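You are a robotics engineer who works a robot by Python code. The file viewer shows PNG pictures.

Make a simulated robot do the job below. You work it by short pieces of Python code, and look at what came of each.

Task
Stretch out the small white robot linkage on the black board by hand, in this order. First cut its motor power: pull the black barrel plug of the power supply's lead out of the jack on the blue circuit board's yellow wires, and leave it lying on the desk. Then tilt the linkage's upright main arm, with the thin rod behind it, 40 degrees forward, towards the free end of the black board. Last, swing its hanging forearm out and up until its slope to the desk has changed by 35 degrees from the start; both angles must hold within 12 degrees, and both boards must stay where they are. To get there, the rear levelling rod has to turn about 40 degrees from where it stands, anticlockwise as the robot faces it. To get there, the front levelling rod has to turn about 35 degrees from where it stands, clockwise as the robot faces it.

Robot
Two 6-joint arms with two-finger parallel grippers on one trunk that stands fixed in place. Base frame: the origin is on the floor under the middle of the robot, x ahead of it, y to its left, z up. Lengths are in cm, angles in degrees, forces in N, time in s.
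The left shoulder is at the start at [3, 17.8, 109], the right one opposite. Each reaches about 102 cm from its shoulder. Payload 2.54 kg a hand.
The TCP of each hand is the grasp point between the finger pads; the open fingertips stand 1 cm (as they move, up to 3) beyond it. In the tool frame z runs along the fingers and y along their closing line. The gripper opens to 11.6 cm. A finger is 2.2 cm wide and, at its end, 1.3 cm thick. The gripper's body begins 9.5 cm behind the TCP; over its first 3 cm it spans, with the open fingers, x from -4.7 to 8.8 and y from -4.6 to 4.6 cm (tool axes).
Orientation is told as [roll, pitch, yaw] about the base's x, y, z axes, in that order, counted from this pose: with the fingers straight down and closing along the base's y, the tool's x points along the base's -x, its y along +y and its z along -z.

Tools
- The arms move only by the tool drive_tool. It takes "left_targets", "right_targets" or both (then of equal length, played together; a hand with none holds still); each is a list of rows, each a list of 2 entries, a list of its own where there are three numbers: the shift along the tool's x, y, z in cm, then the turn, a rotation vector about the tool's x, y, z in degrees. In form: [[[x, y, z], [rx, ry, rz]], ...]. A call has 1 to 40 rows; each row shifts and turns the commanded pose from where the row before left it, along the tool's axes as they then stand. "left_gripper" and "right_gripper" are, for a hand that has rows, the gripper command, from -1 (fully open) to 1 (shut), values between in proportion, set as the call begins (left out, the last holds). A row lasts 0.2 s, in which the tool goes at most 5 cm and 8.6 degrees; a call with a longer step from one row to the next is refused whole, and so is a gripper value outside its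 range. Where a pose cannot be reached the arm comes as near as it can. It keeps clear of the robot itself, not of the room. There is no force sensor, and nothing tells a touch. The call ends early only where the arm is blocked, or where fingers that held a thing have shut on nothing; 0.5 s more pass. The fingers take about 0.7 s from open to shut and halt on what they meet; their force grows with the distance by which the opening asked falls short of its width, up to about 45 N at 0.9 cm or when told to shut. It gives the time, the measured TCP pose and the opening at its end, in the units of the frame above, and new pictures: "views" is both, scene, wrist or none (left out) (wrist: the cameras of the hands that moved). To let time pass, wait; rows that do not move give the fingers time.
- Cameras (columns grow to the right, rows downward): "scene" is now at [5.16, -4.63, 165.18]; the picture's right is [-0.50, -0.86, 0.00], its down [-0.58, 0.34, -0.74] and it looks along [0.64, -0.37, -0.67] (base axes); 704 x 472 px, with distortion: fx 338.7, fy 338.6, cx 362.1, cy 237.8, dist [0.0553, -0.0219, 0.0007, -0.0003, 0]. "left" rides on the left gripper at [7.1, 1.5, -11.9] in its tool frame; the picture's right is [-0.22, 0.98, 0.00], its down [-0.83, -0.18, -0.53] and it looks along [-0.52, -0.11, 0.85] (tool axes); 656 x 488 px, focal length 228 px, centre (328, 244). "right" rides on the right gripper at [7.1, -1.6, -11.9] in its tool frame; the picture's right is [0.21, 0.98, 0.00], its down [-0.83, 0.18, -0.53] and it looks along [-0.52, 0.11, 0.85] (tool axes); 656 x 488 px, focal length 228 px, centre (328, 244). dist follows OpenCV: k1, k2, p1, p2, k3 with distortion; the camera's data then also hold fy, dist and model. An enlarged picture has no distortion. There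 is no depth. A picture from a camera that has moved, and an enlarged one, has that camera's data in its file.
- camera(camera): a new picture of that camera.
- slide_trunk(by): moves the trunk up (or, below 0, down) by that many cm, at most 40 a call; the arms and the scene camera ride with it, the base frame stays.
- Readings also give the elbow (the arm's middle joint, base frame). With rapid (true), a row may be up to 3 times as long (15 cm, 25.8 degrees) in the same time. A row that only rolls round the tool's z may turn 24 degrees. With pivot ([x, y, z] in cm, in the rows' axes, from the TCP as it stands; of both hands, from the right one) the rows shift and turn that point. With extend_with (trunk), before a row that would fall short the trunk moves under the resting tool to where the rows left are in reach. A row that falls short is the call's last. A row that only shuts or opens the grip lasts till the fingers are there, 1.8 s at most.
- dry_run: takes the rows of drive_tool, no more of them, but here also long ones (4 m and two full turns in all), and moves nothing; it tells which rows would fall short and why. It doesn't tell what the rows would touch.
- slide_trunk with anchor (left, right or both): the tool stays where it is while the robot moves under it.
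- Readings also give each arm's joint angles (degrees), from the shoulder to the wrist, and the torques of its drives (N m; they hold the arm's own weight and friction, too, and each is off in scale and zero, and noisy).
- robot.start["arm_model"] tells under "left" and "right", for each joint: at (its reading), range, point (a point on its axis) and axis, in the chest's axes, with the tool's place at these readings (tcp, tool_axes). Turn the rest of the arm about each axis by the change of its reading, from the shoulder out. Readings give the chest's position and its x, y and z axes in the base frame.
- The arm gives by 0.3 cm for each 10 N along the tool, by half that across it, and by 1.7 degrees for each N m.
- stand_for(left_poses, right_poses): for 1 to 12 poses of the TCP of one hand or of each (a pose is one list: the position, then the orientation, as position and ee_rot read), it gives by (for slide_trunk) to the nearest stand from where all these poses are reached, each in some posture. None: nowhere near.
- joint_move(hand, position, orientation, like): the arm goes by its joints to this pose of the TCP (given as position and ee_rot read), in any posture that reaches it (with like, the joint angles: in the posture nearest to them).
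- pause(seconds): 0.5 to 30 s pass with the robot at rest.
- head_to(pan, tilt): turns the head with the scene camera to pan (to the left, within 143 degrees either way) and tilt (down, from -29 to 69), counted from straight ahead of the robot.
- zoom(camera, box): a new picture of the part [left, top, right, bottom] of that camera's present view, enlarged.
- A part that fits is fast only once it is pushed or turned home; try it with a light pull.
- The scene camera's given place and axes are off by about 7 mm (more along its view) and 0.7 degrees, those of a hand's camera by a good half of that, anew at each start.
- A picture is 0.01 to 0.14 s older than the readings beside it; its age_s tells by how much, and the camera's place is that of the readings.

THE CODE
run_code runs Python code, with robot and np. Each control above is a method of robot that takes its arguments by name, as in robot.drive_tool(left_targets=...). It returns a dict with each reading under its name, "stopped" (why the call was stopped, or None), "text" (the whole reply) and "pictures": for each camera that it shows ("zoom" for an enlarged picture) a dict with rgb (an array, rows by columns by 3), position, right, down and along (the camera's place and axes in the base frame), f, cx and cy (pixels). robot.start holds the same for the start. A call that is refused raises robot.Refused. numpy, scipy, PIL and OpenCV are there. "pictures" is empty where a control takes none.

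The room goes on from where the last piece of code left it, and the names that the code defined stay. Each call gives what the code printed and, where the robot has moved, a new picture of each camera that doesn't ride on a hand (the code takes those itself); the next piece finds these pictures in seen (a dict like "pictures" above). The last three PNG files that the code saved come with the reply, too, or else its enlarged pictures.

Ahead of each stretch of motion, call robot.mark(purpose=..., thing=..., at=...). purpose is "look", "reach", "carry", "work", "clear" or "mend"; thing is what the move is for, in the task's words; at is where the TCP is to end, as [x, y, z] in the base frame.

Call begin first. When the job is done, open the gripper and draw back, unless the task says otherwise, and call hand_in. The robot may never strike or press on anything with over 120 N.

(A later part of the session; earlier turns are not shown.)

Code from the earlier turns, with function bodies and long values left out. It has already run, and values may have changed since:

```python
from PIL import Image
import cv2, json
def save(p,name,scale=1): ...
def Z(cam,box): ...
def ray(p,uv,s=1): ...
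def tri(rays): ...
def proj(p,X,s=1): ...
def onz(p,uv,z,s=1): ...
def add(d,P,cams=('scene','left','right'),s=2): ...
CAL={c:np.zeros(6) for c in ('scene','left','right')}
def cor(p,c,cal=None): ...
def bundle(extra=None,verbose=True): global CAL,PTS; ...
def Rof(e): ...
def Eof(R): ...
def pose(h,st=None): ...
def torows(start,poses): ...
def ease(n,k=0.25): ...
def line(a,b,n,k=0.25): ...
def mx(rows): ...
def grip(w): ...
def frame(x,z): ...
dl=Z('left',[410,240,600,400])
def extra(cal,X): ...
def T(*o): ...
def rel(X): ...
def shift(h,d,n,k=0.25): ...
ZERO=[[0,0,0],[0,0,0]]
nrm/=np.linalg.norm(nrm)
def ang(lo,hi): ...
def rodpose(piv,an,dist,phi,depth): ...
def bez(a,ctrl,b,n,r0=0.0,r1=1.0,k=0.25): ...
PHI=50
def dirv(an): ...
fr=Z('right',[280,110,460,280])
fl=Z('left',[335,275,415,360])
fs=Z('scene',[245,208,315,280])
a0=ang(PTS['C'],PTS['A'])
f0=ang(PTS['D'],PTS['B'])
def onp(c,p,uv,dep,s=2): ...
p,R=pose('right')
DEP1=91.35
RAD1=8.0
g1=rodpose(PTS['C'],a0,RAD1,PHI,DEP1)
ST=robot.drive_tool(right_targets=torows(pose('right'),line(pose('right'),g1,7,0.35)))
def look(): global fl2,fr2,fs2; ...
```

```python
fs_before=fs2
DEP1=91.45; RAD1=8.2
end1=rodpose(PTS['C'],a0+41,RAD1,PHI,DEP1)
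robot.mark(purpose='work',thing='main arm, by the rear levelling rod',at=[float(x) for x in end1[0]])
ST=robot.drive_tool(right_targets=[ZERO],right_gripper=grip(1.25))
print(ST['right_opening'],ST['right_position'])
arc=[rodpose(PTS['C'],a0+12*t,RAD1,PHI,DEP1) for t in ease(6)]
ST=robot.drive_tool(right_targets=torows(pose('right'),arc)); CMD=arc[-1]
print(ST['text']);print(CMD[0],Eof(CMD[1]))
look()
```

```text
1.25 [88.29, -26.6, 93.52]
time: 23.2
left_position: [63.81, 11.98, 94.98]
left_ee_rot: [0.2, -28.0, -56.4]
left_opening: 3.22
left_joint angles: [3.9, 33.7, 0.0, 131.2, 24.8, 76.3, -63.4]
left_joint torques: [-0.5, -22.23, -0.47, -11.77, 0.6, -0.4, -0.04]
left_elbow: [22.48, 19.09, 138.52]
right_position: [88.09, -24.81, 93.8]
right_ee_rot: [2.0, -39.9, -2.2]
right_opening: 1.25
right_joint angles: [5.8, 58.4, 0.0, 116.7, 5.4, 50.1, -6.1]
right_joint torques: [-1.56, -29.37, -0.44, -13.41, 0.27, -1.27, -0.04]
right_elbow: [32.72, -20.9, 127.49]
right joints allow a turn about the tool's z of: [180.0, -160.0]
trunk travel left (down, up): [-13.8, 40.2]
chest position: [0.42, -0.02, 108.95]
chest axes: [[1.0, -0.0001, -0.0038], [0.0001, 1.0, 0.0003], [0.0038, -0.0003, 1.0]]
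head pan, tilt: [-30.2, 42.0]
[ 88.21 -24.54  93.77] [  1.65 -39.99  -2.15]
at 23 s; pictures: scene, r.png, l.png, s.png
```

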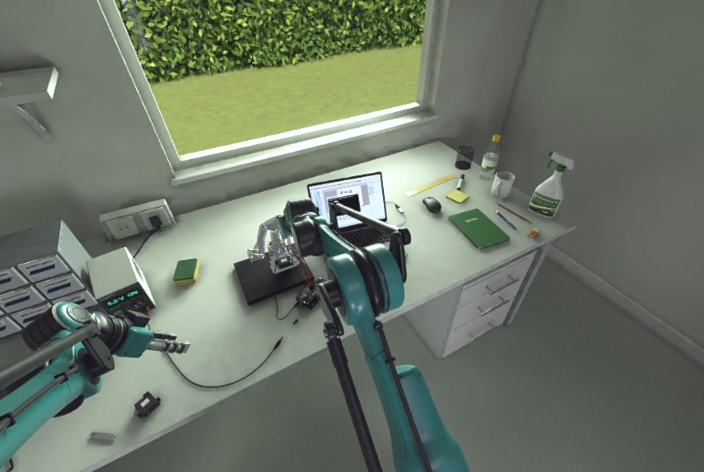

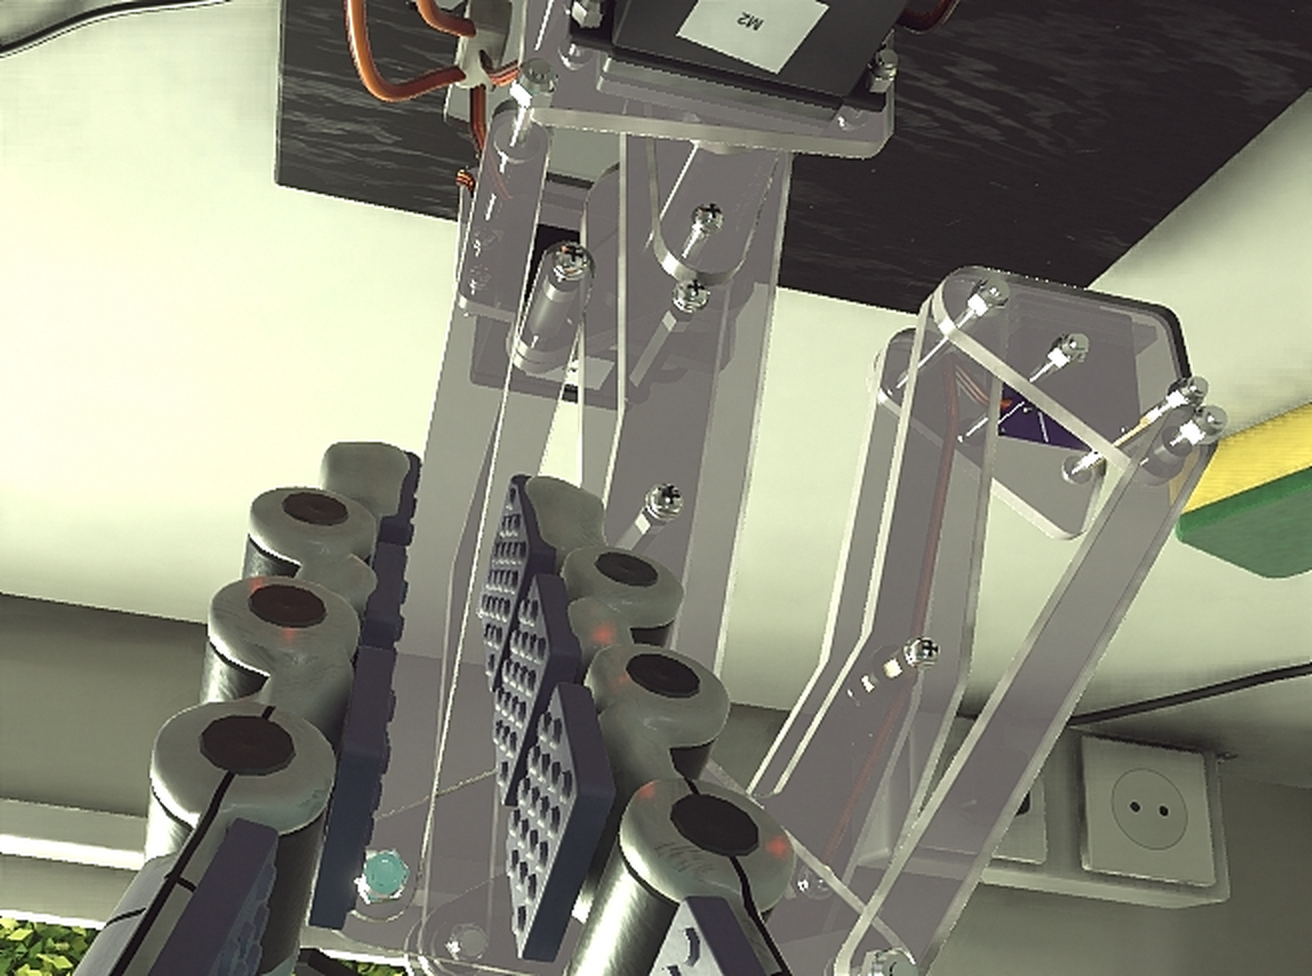

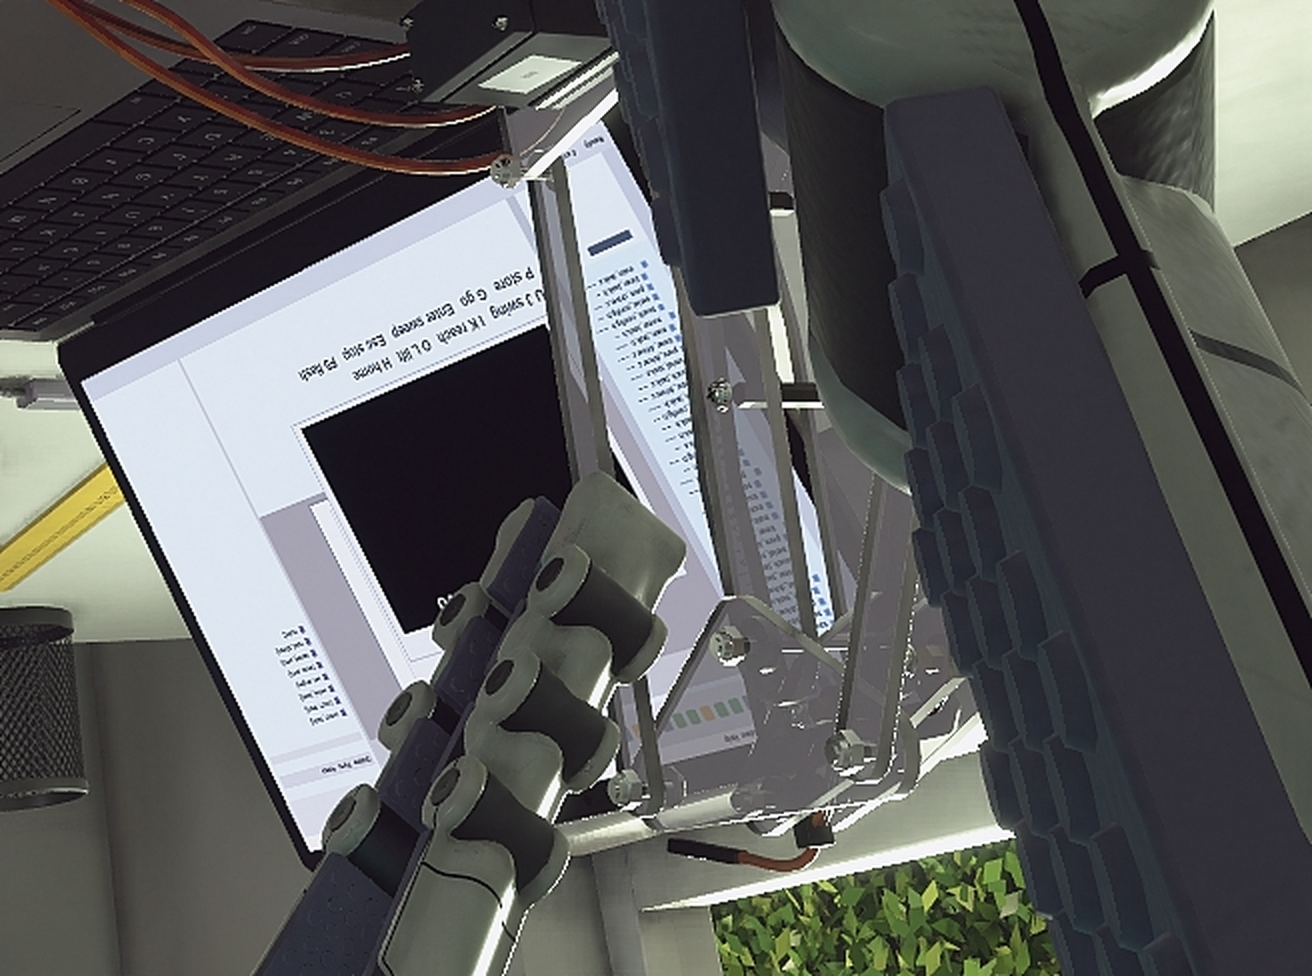

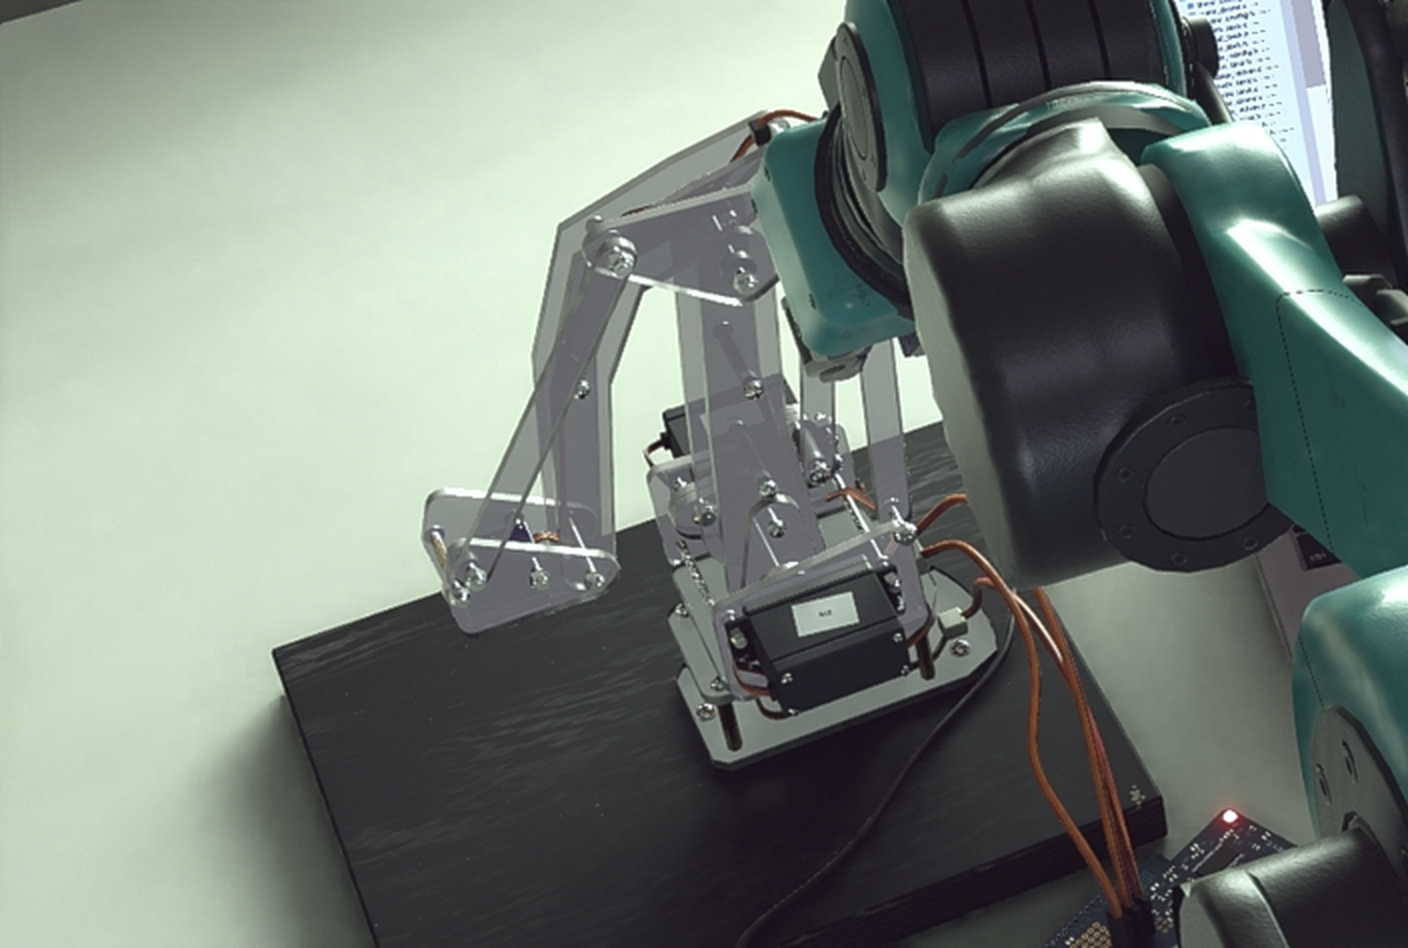

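```python
def dp(k): return PTS[k]@nrm
t1=ang(onp('right',fr2,(538,75),dp('C')),onp('right',fr2,(387,873),dp('A')))-a0
print('tilt so far',t1, 'forearm',ang(onp('scene',fs2,(473,575),dp('D')),onp('scene',fs2,(619,262),dp('B')))-f0)
lag=float(np.clip(12-t1,0,3.5))
arc=[rodpose(PTS['C'],a0+12+(28+lag-0.5)*t,RAD1,PHI,DEP1) for t in ease(11)]
robot.mark(purpose='work',thing='main arm, by the rear levelling rod',at=[float(x) for x in arc[-1][0]])
ST=robot.drive_tool(right_targets=torows(CMD,arc)); CMD=arc[-1]
print(ST['text']);print(CMD[0],Eof(CMD[1]))
look(); fr2=Z('right',[260,110,540,380]); save(fr2,'r.png',2)
```

```text
tilt so far 9.882581281015247 forearm -0.1913344343407708
time: 25.8
left_position: [63.82, 12.02, 94.97]
left_ee_rot: [0.2, -28.0, -56.4]
left_opening: 3.22
left_joint angles: [3.9, 33.7, 0.0, 131.2, 24.8, 76.3, -63.4]
left_joint torques: [-0.46, -22.5, -1.13, -11.84, 0.62, -0.43, -0.04]
left_elbow: [22.48, 19.09, 138.52]
right_position: [88.11, -19.57, 92.6]
right_ee_rot: [-35.1, -34.6, 20.6]
right_opening: 1.25
right_joint angles: [-6.1, 61.8, 0.0, 119.7, -33.1, 53.4, 8.0]
right_joint torques: [-0.29, -29.81, -0.01, -12.99, -0.87, -1.25, -0.04]
right_elbow: [33.9, -14.57, 125.73]
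right joints allow a turn about the tool's z of: [160.0, -180.0]
trunk travel left (down, up): [-13.8, 40.2]
chest position: [0.4, -0.05, 108.96]
chest axes: [[1.0, 0.0, -0.0039], [0.0, 1.0, -0.0002], [0.0039, 0.0002, 1.0]]
head pan, tilt: [-30.2, 42.0]
[ 88.3  -19.67  92.59] [-35.17 -34.45  20.64]
at 26 s; pictures: scene, l.png, s.png, r.png
```

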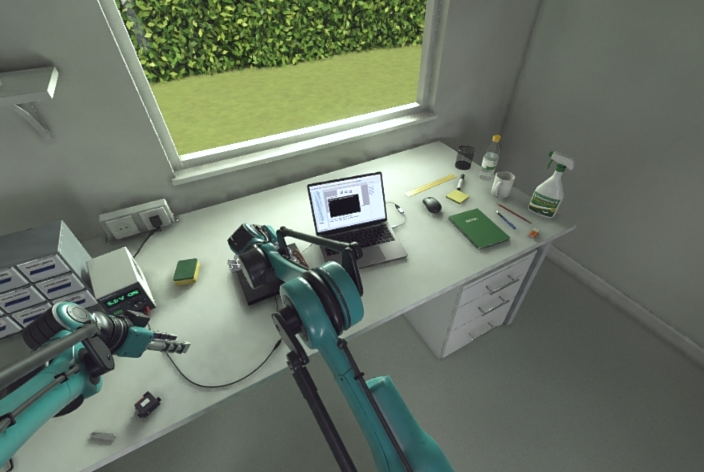

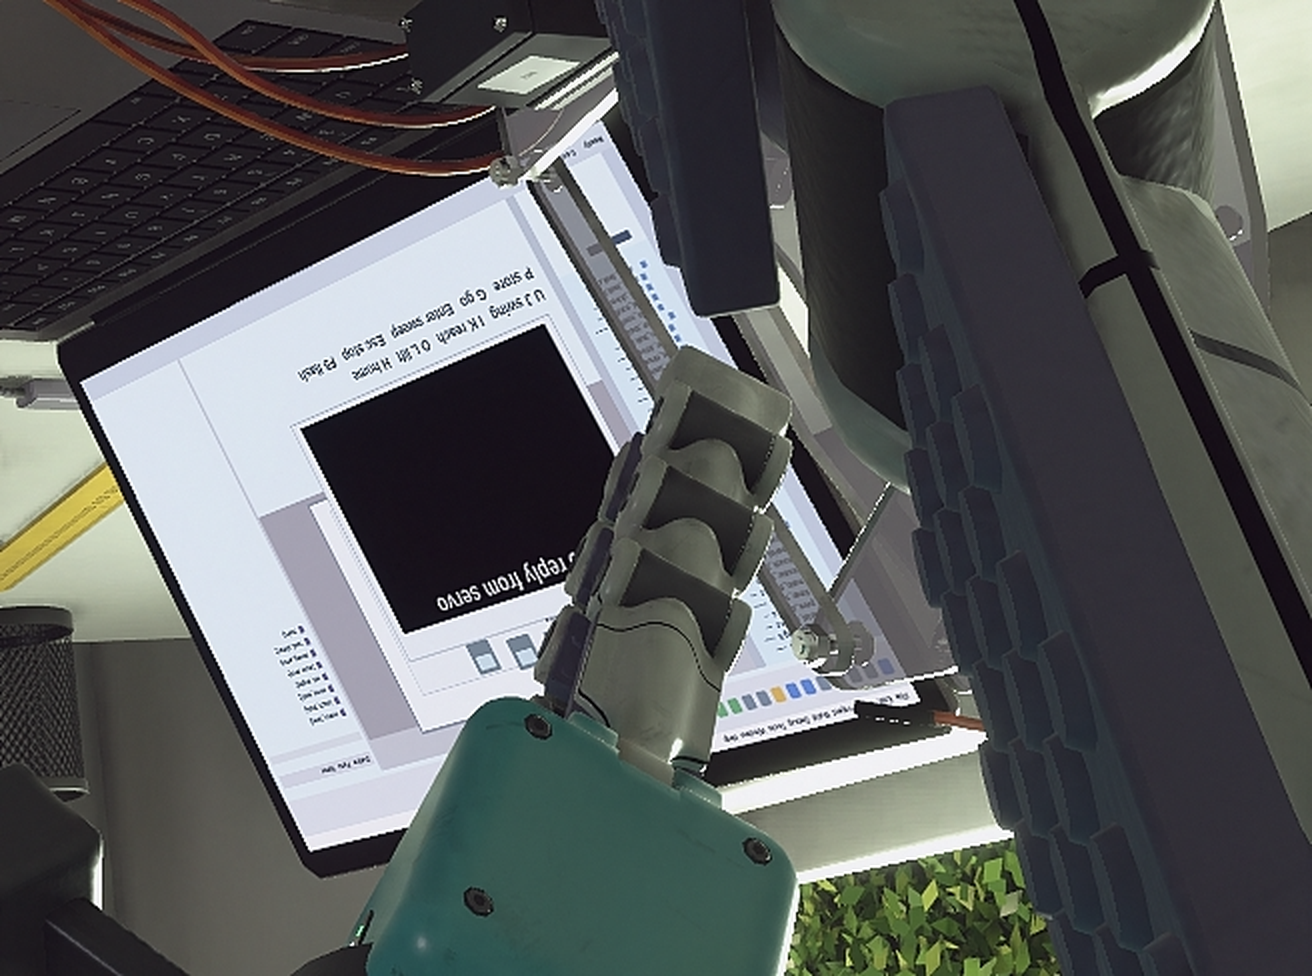

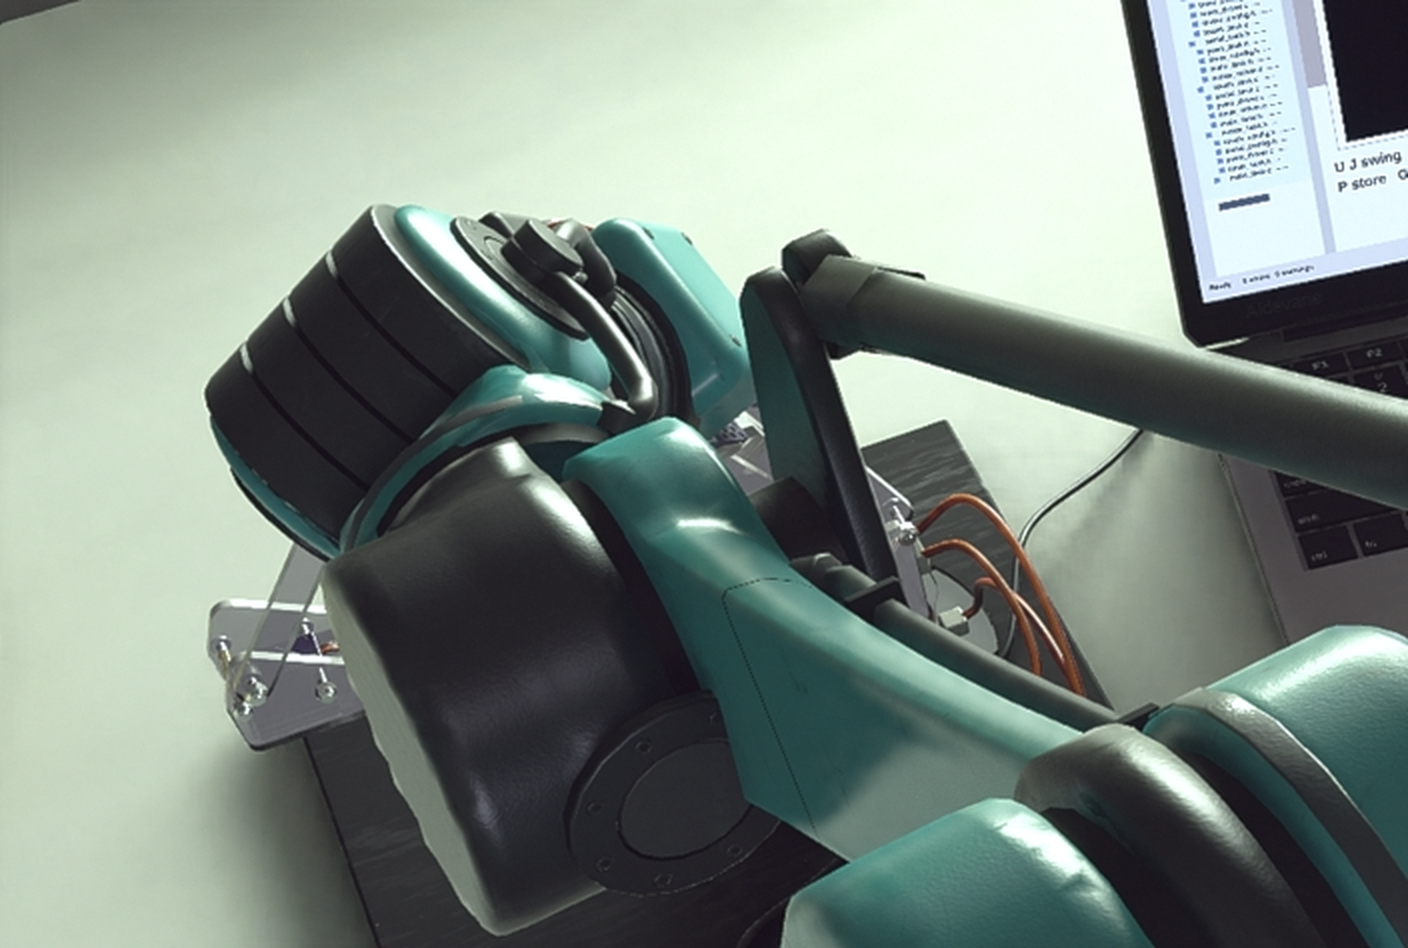

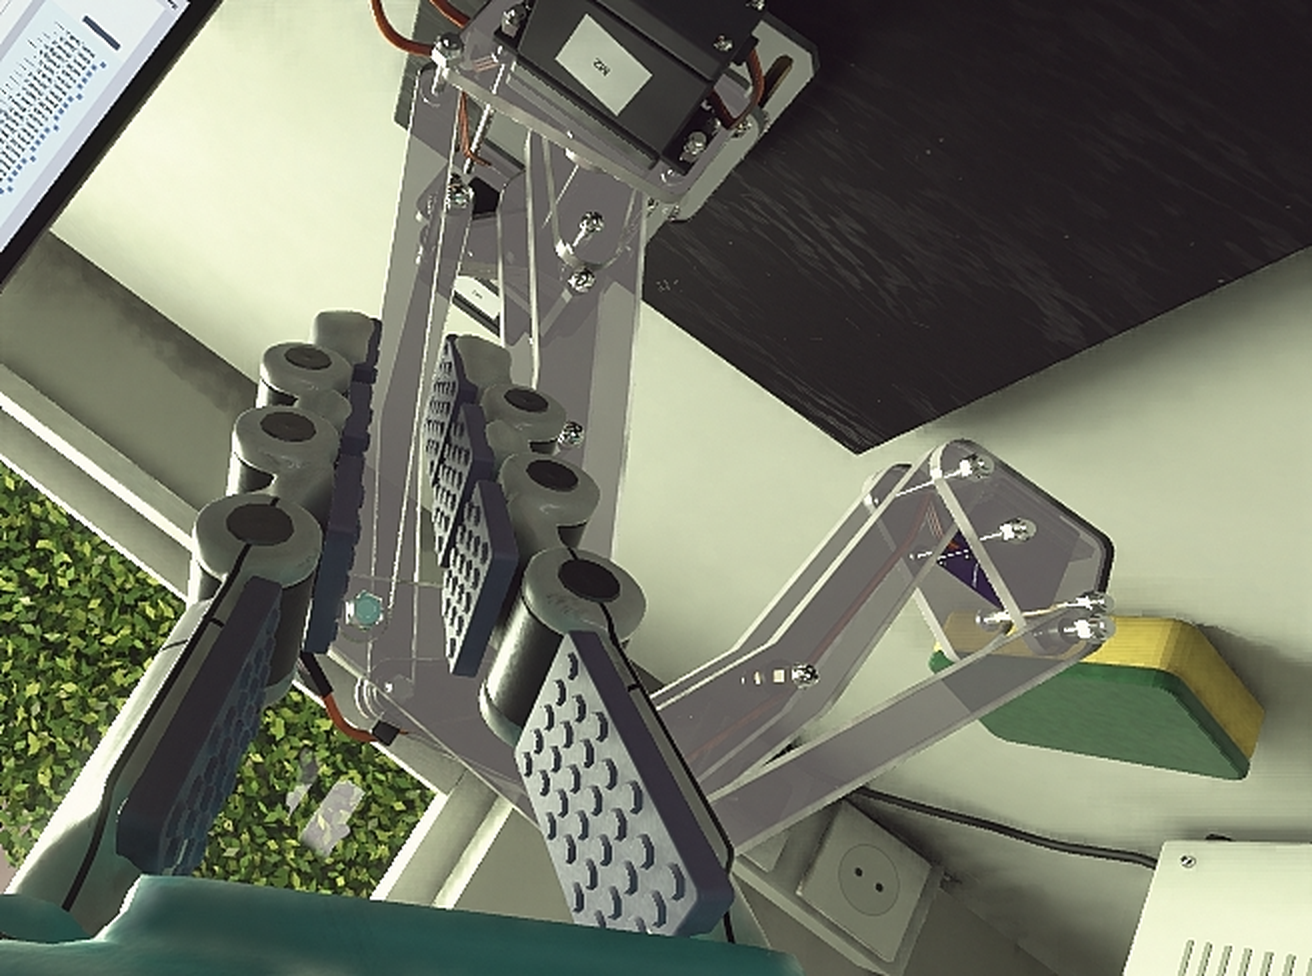

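```python
A2=onp('right',fr2,(367,607),dp('A'));C2=onp('right',fr2,(448,44),dp('C'))
t1=ang(C2,A2)-a0; print('tilt',t1,C2-PTS['C'],'left cam',ang(onp('left',fl2,(502,170),dp('C')),onp('left',fl2,(805,645),dp('A')))-ang(onp('left',fl,(503,168),dp('C')),onp('left',fl,(567,787),dp('A'))))
D2,e=T(('right',fr2,(1101,627)),('scene',fs2,(253,689))); print(D2,e,D2@nrm)
L1_=np.linalg.norm(np.cross(PTS['A']-PTS['C'],nrm))
B2=PTS['B']+L1_*(dirv(a0+t1)-dirv(a0)); print(B2,ang(D2,B2)-f0,np.linalg.norm(np.cross(B2-D2,nrm)),np.linalg.norm(np.cross(PTS['B']-PTS['D'],nrm)))
# overlay the front rod at trial depths on the earlier views
ims=[]
for c,p in (('left',fl),('left',dl),('right',fr)):
    im=cv2.resize(p['rgb'],None,fx=2,fy=2,interpolation=cv2.INTER_CUBIC)
    for dep,col in ((90.6,(255,0,0)),(91.4,(0,0,255))):
        for s_ in (-.5,.5):
            for t in np.linspace(0,1,24):
                X=PTS['B']*(1-t)+PTS['D']*t+s_*dirv(f0+90); X=X+nrm*(dep-X@nrm)
                cv2.circle(im,tuple(int(round(x)) for x in proj(cor(p,c),X,2)),2,col,-1)
    ims.append(im[:,650:1100])
Image.fromarray(np.hstack(ims)).save('o.png')
```

```text
tilt 41.91881776483124 [-0.01 -0.3  -0.  ] left cam 40.816902618765084
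[90.88 -5.4  85.29] [0.07, 0.07] 90.96362760907144
[ 89.95 -11.43  95.36] 0.5337990952401732 11.751821469164437 11.728385110423725
at 26 s; pictures: o.png
```

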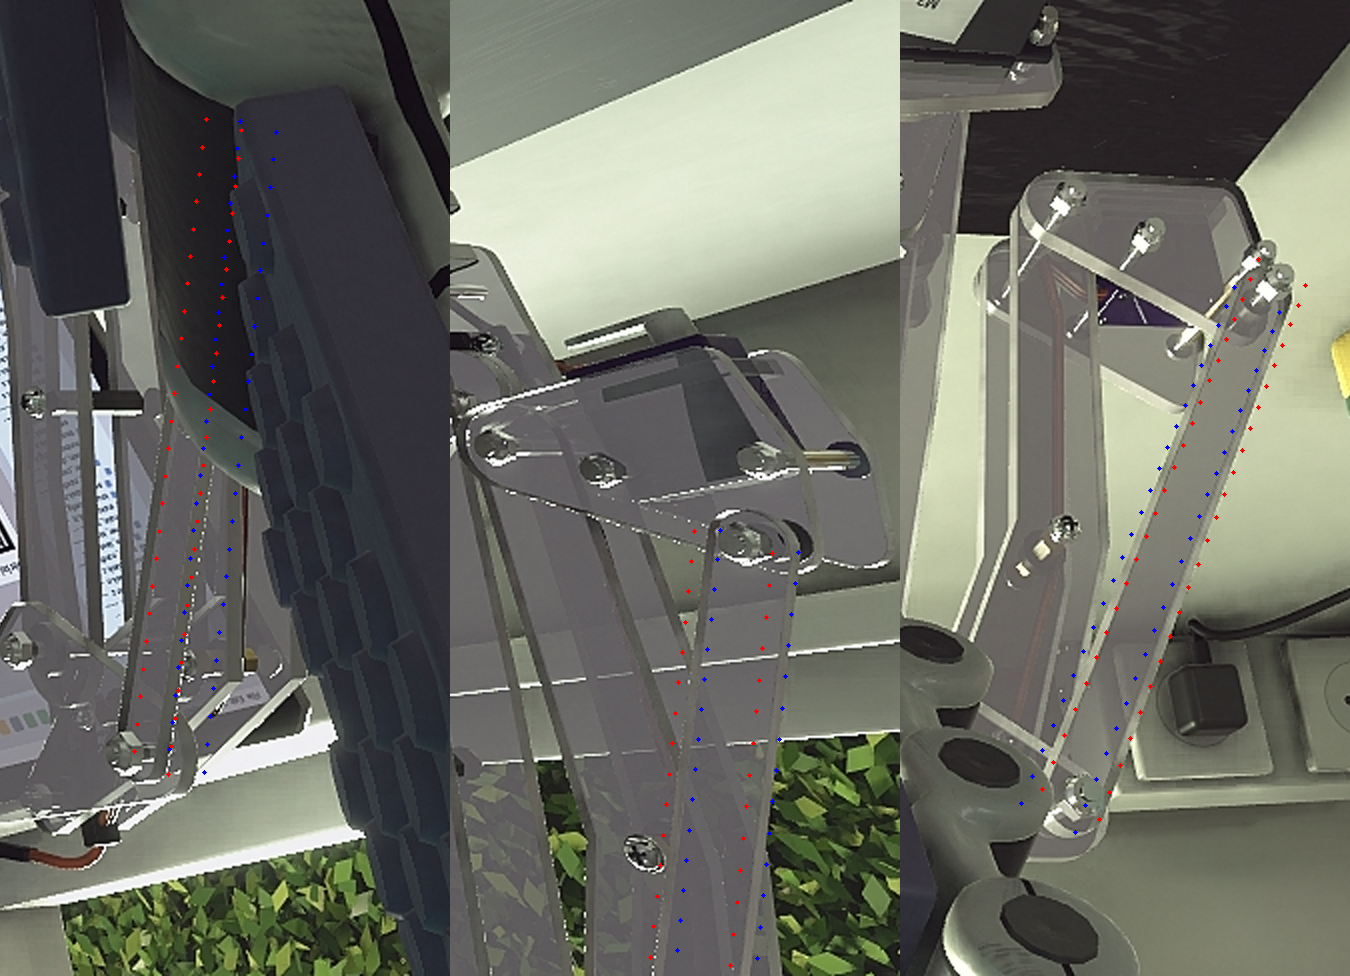

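```python
t1=41.3
B2=PTS['B']+L1_*(dirv(a0+t1)-dirv(a0)); f1_=ang(D2,B2); print(B2,f1_)
DEP2=91.95; RAD2=8.0
g2=rodpose(B2,f1_,-RAD2,PHI,DEP2); pre2=(g2[0]-3.2*g2[1][:,2],g2[1])
s=pose('right')
pR=bez(s,[s[0]-5*s[1][:,2]-1*nrm,pre2[0]-3*pre2[1][:,2]],pre2,16,0.17,0.97)
for p,R in pR: print(p+R@[-1.1,0,3.03],round((p+R@[-1.1,0,3.03])@nrm,2))
rR=[ZERO]+torows(s,pR); print(mx(rR))
d=robot.dry_run(right_targets=rR+torows(pre2,[g2]+[rodpose(B2,f1_-t,-RAD2,PHI,DEP2) for t in (12,24,37)]))['text'];print(d)
if d.startswith('every') and mx(rR)[1]<8.6:
    robot.mark(purpose='reach',thing='front levelling rod of the forearm',at=[float(x) for x in g2[0]])
    ST=robot.drive_tool(right_targets=rR,right_gripper=grip(2.4),left_targets=[ZERO]*len(rR),left_gripper=-1); CMD=pre2
    print(ST['text']);print(CMD[0],Eof(CMD[1]))
    def look():
        global fr2,fl2,fs2
        fr2=Z('right',[160,120,420,320]); fl2=Z('left',[340,240,460,360]); fs2=Z('scene',[205,205,315,300])
        save(fr2,'r.png',2);save(fl2,'l.png',2);save(fs2,'s.png',2)
    look()
```

```text
[ 89.95 -11.55  95.42] -31.31710657787865
[ 90.76 -20.33  91.29] 91.13
[ 90.39 -20.12  91.58] 90.76
[ 89.85 -19.73  92.  ] 90.2
[ 89.21 -19.06  92.45] 89.56
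[ 88.67 -18.02  92.72] 88.99
[ 88.3  -16.86  92.85] 88.6
[ 88.08 -15.64  92.84] 88.36
[ 88.01 -14.39  92.72] 88.27
[ 88.07 -13.15  92.51] 88.3
[ 88.24 -11.97  92.23] 88.45
[ 88.51 -10.89  91.89] 88.7
[88.86 -9.94 91.51] 89.03
[89.22 -9.25 91.17] 89.38
[89.51 -8.86 90.92] 89.66
[89.68 -8.7  90.75] 89.83
[89.74 -8.66 90.68] 89.89
(np.float64(1.10168238864556), np.float64(6.204845144446103))
every row is in reach
time: 30.3
left_position: [63.83, 11.97, 94.97]
left_ee_rot: [-0.1, -27.9, -56.3]
left_opening: 11.59
left_joint angles: [3.9, 33.7, 0.0, 131.2, 24.8, 76.4, -63.3]
left_joint torques: [-0.26, -22.02, -0.33, -12.17, 0.56, -0.37, 0.03]
left_elbow: [22.5, 18.86, 138.46]
right_position: [86.92, -9.58, 92.04]
right_ee_rot: [38.3, -33.4, -24.4]
right_opening: 2.38
right_joint angles: [0.9, 59.8, 0.0, 124.2, 31.2, 49.7, -0.1]
right_joint torques: [0.02, -28.94, -0.12, -12.62, 0.73, -1.17, -0.18]
right_elbow: [33.48, -18.12, 126.63]
left joints allow a turn about the tool's z of: [110.0, -230.0]
right joints allow a turn about the tool's z of: [170.0, -170.0]
trunk travel left (down, up): [-13.8, 40.2]
chest position: [0.41, -0.06, 108.96]
chest axes: [[1.0, 0.0, -0.004], [0.0, 1.0, -0.0001], [0.004, 0.0001, 1.0]]
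head pan, tilt: [-30.2, 42.0]
[86.94 -9.45 92.06] [ 38.46 -33.31 -24.65]
at 30 s; pictures: scene, r.png, l.png, s.png
```

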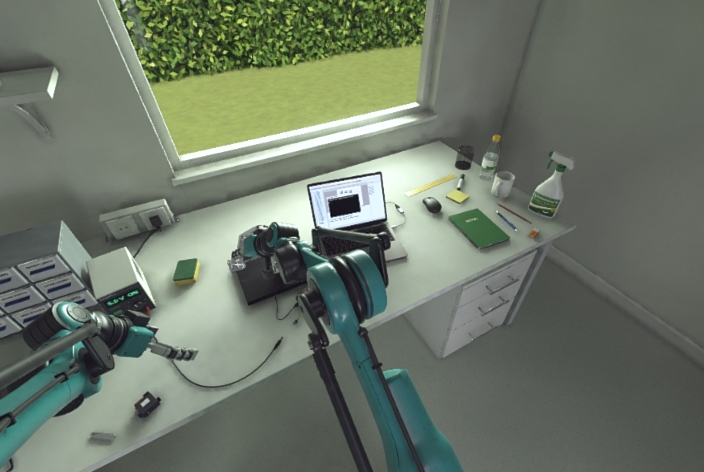

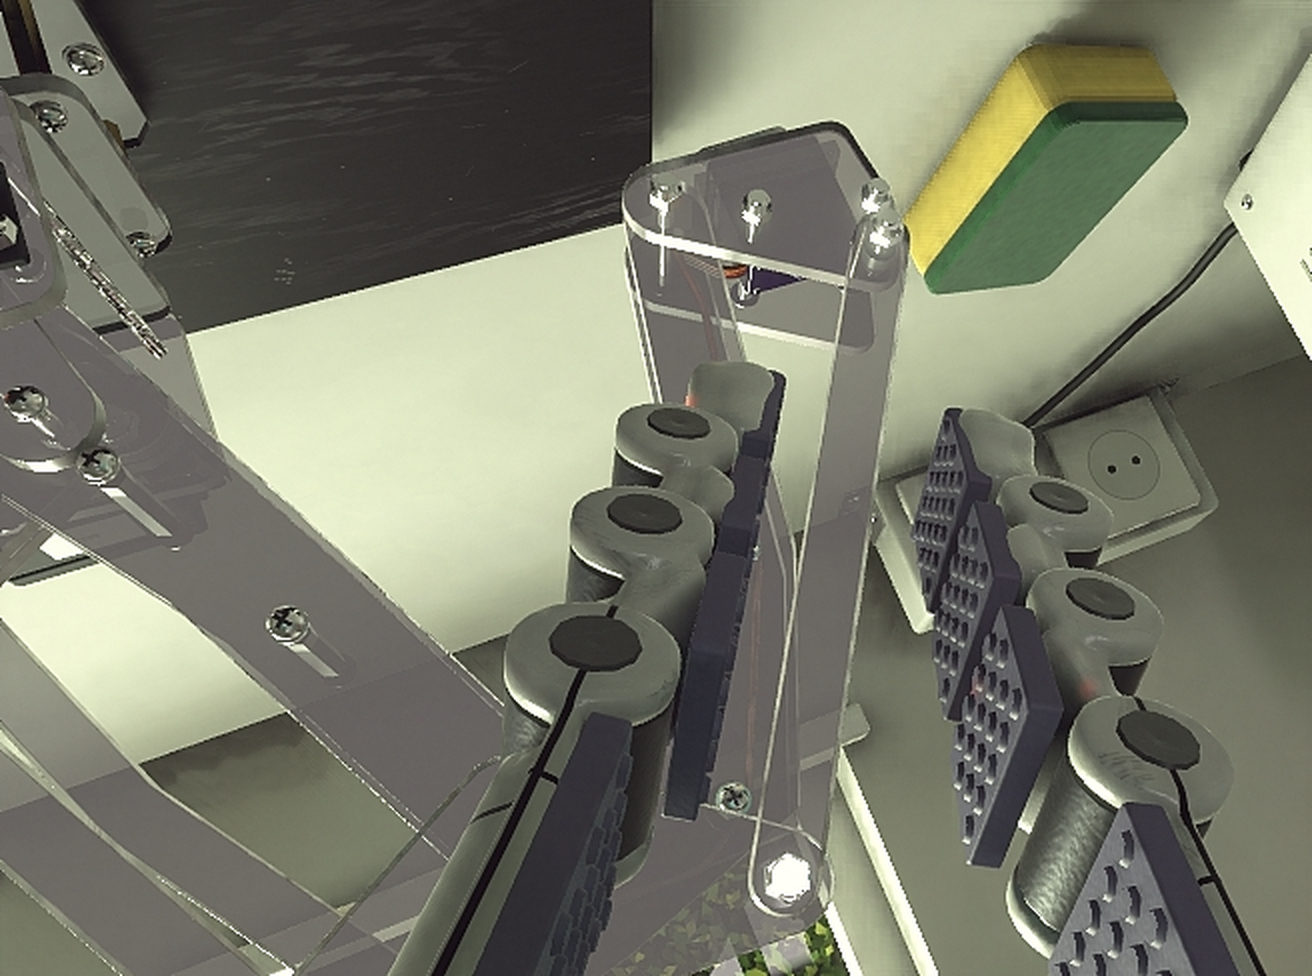

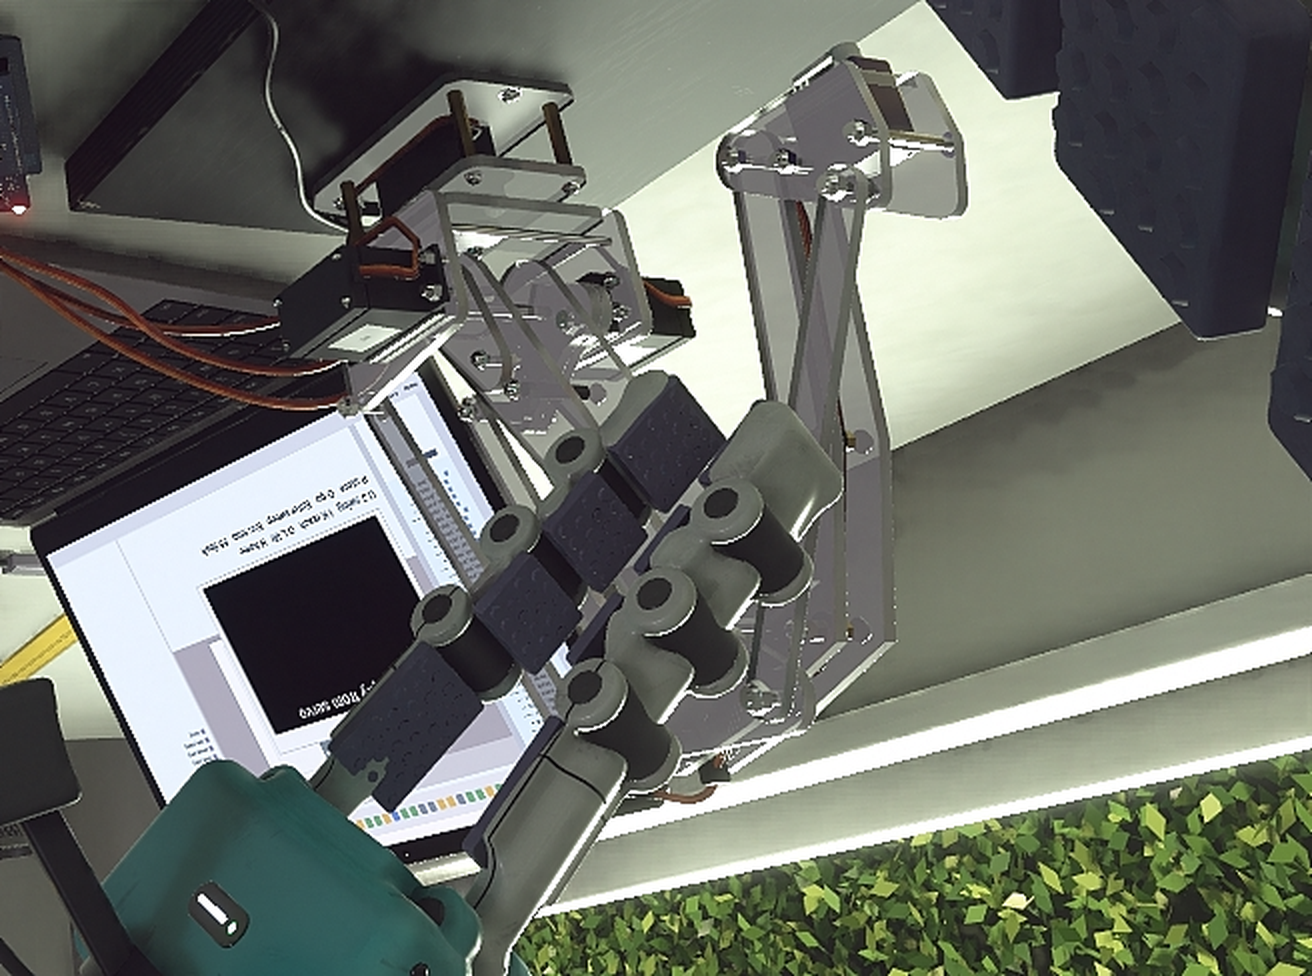

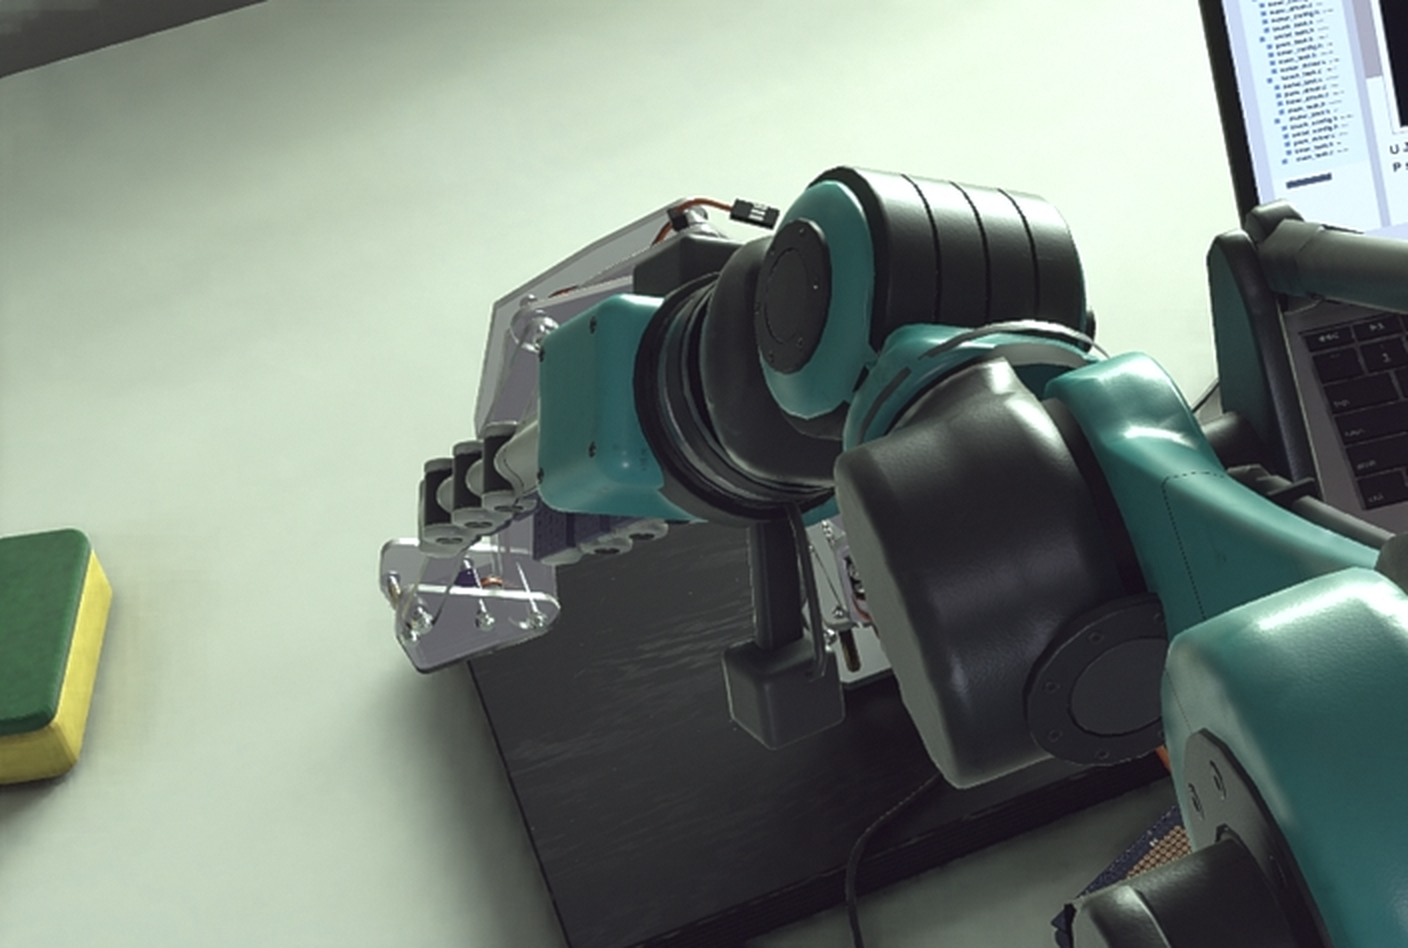

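```python
Bm,e1=T(('right',fr2,(788,876)),('left',fl2,(757,697)),('scene',fs2,(540,331)))
Dm,e2=T(('right',fr2,(885,228)),('left',fl2,(832,183)),('scene',fs2,(419,619)))
print(Bm,e1,Bm@nrm,Dm,e2,Dm@nrm,ang(Dm,Bm))
Bp=onp('right',fr2,(788,876),dp('B'));Dp=onp('right',fr2,(885,228),dp('D')); print(Bp,Dp,ang(Dp,Bp))
if np.linalg.norm(Bm-B2)<0.5 and np.linalg.norm(Dm-D2)<0.5:
    B2=(Bp+Bm)/2; f1_=ang((Dp+Dm)/2,B2); DEP2=91.9
    g2=rodpose(B2,f1_,-RAD2,PHI,DEP2)
    robot.mark(purpose='reach',thing='front levelling rod of the forearm',at=[float(x) for x in g2[0]])
    ST=robot.drive_tool(right_targets=torows(CMD,line(CMD,g2,5,0.35))); CMD=g2
    print(ST['text']);print(CMD[0],Eof(CMD[1])); look()
```

```text
[ 90.06 -11.45  95.41] [0.13, 0.18, 0.22] 90.26251443771419 [90.57 -5.36 85.5 ] [0.04, 0.15, 0.11] 90.6505796068173 -31.622387113689886
[ 89.95 -11.37  95.33] [90.7  -5.32 85.47] -31.569731129067303
time: 32.7
left_position: [63.83, 11.98, 94.97]
left_ee_rot: [-0.1, -27.9, -56.3]
left_opening: 11.59
left_joint angles: [3.9, 33.7, 0.0, 131.2, 24.8, 76.4, -63.3]
left_joint torques: [-0.23, -22.33, -0.26, -12.02, 0.62, -0.45, 0.07]
left_elbow: [22.44, 19.11, 138.39]
right_position: [88.91, -8.06, 89.92]
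right_ee_rot: [38.8, -33.4, -24.7]
right_opening: 2.38
right_joint angles: [-0.1, 65.1, 0.0, 122.8, 30.9, 49.1, 0.9]
right_joint torques: [1.21, -30.34, -0.08, -12.68, 0.69, -1.08, -0.19]
right_elbow: [35.18, -17.9, 124.06]
right joints allow a turn about the tool's z of: [170.0, -170.0]
trunk travel left (down, up): [-13.8, 40.2]
chest position: [0.41, -0.06, 108.96]
chest axes: [[1.0, 0.0, -0.0039], [0.0, 1.0, -0.0001], [0.0039, 0.0001, 1.0]]
head pan, tilt: [-30.2, 42.0]
[88.97 -8.04 89.93] [ 38.76 -33.2  -24.82]
at 33 s; pictures: scene, r.png, l.png, s.png
```

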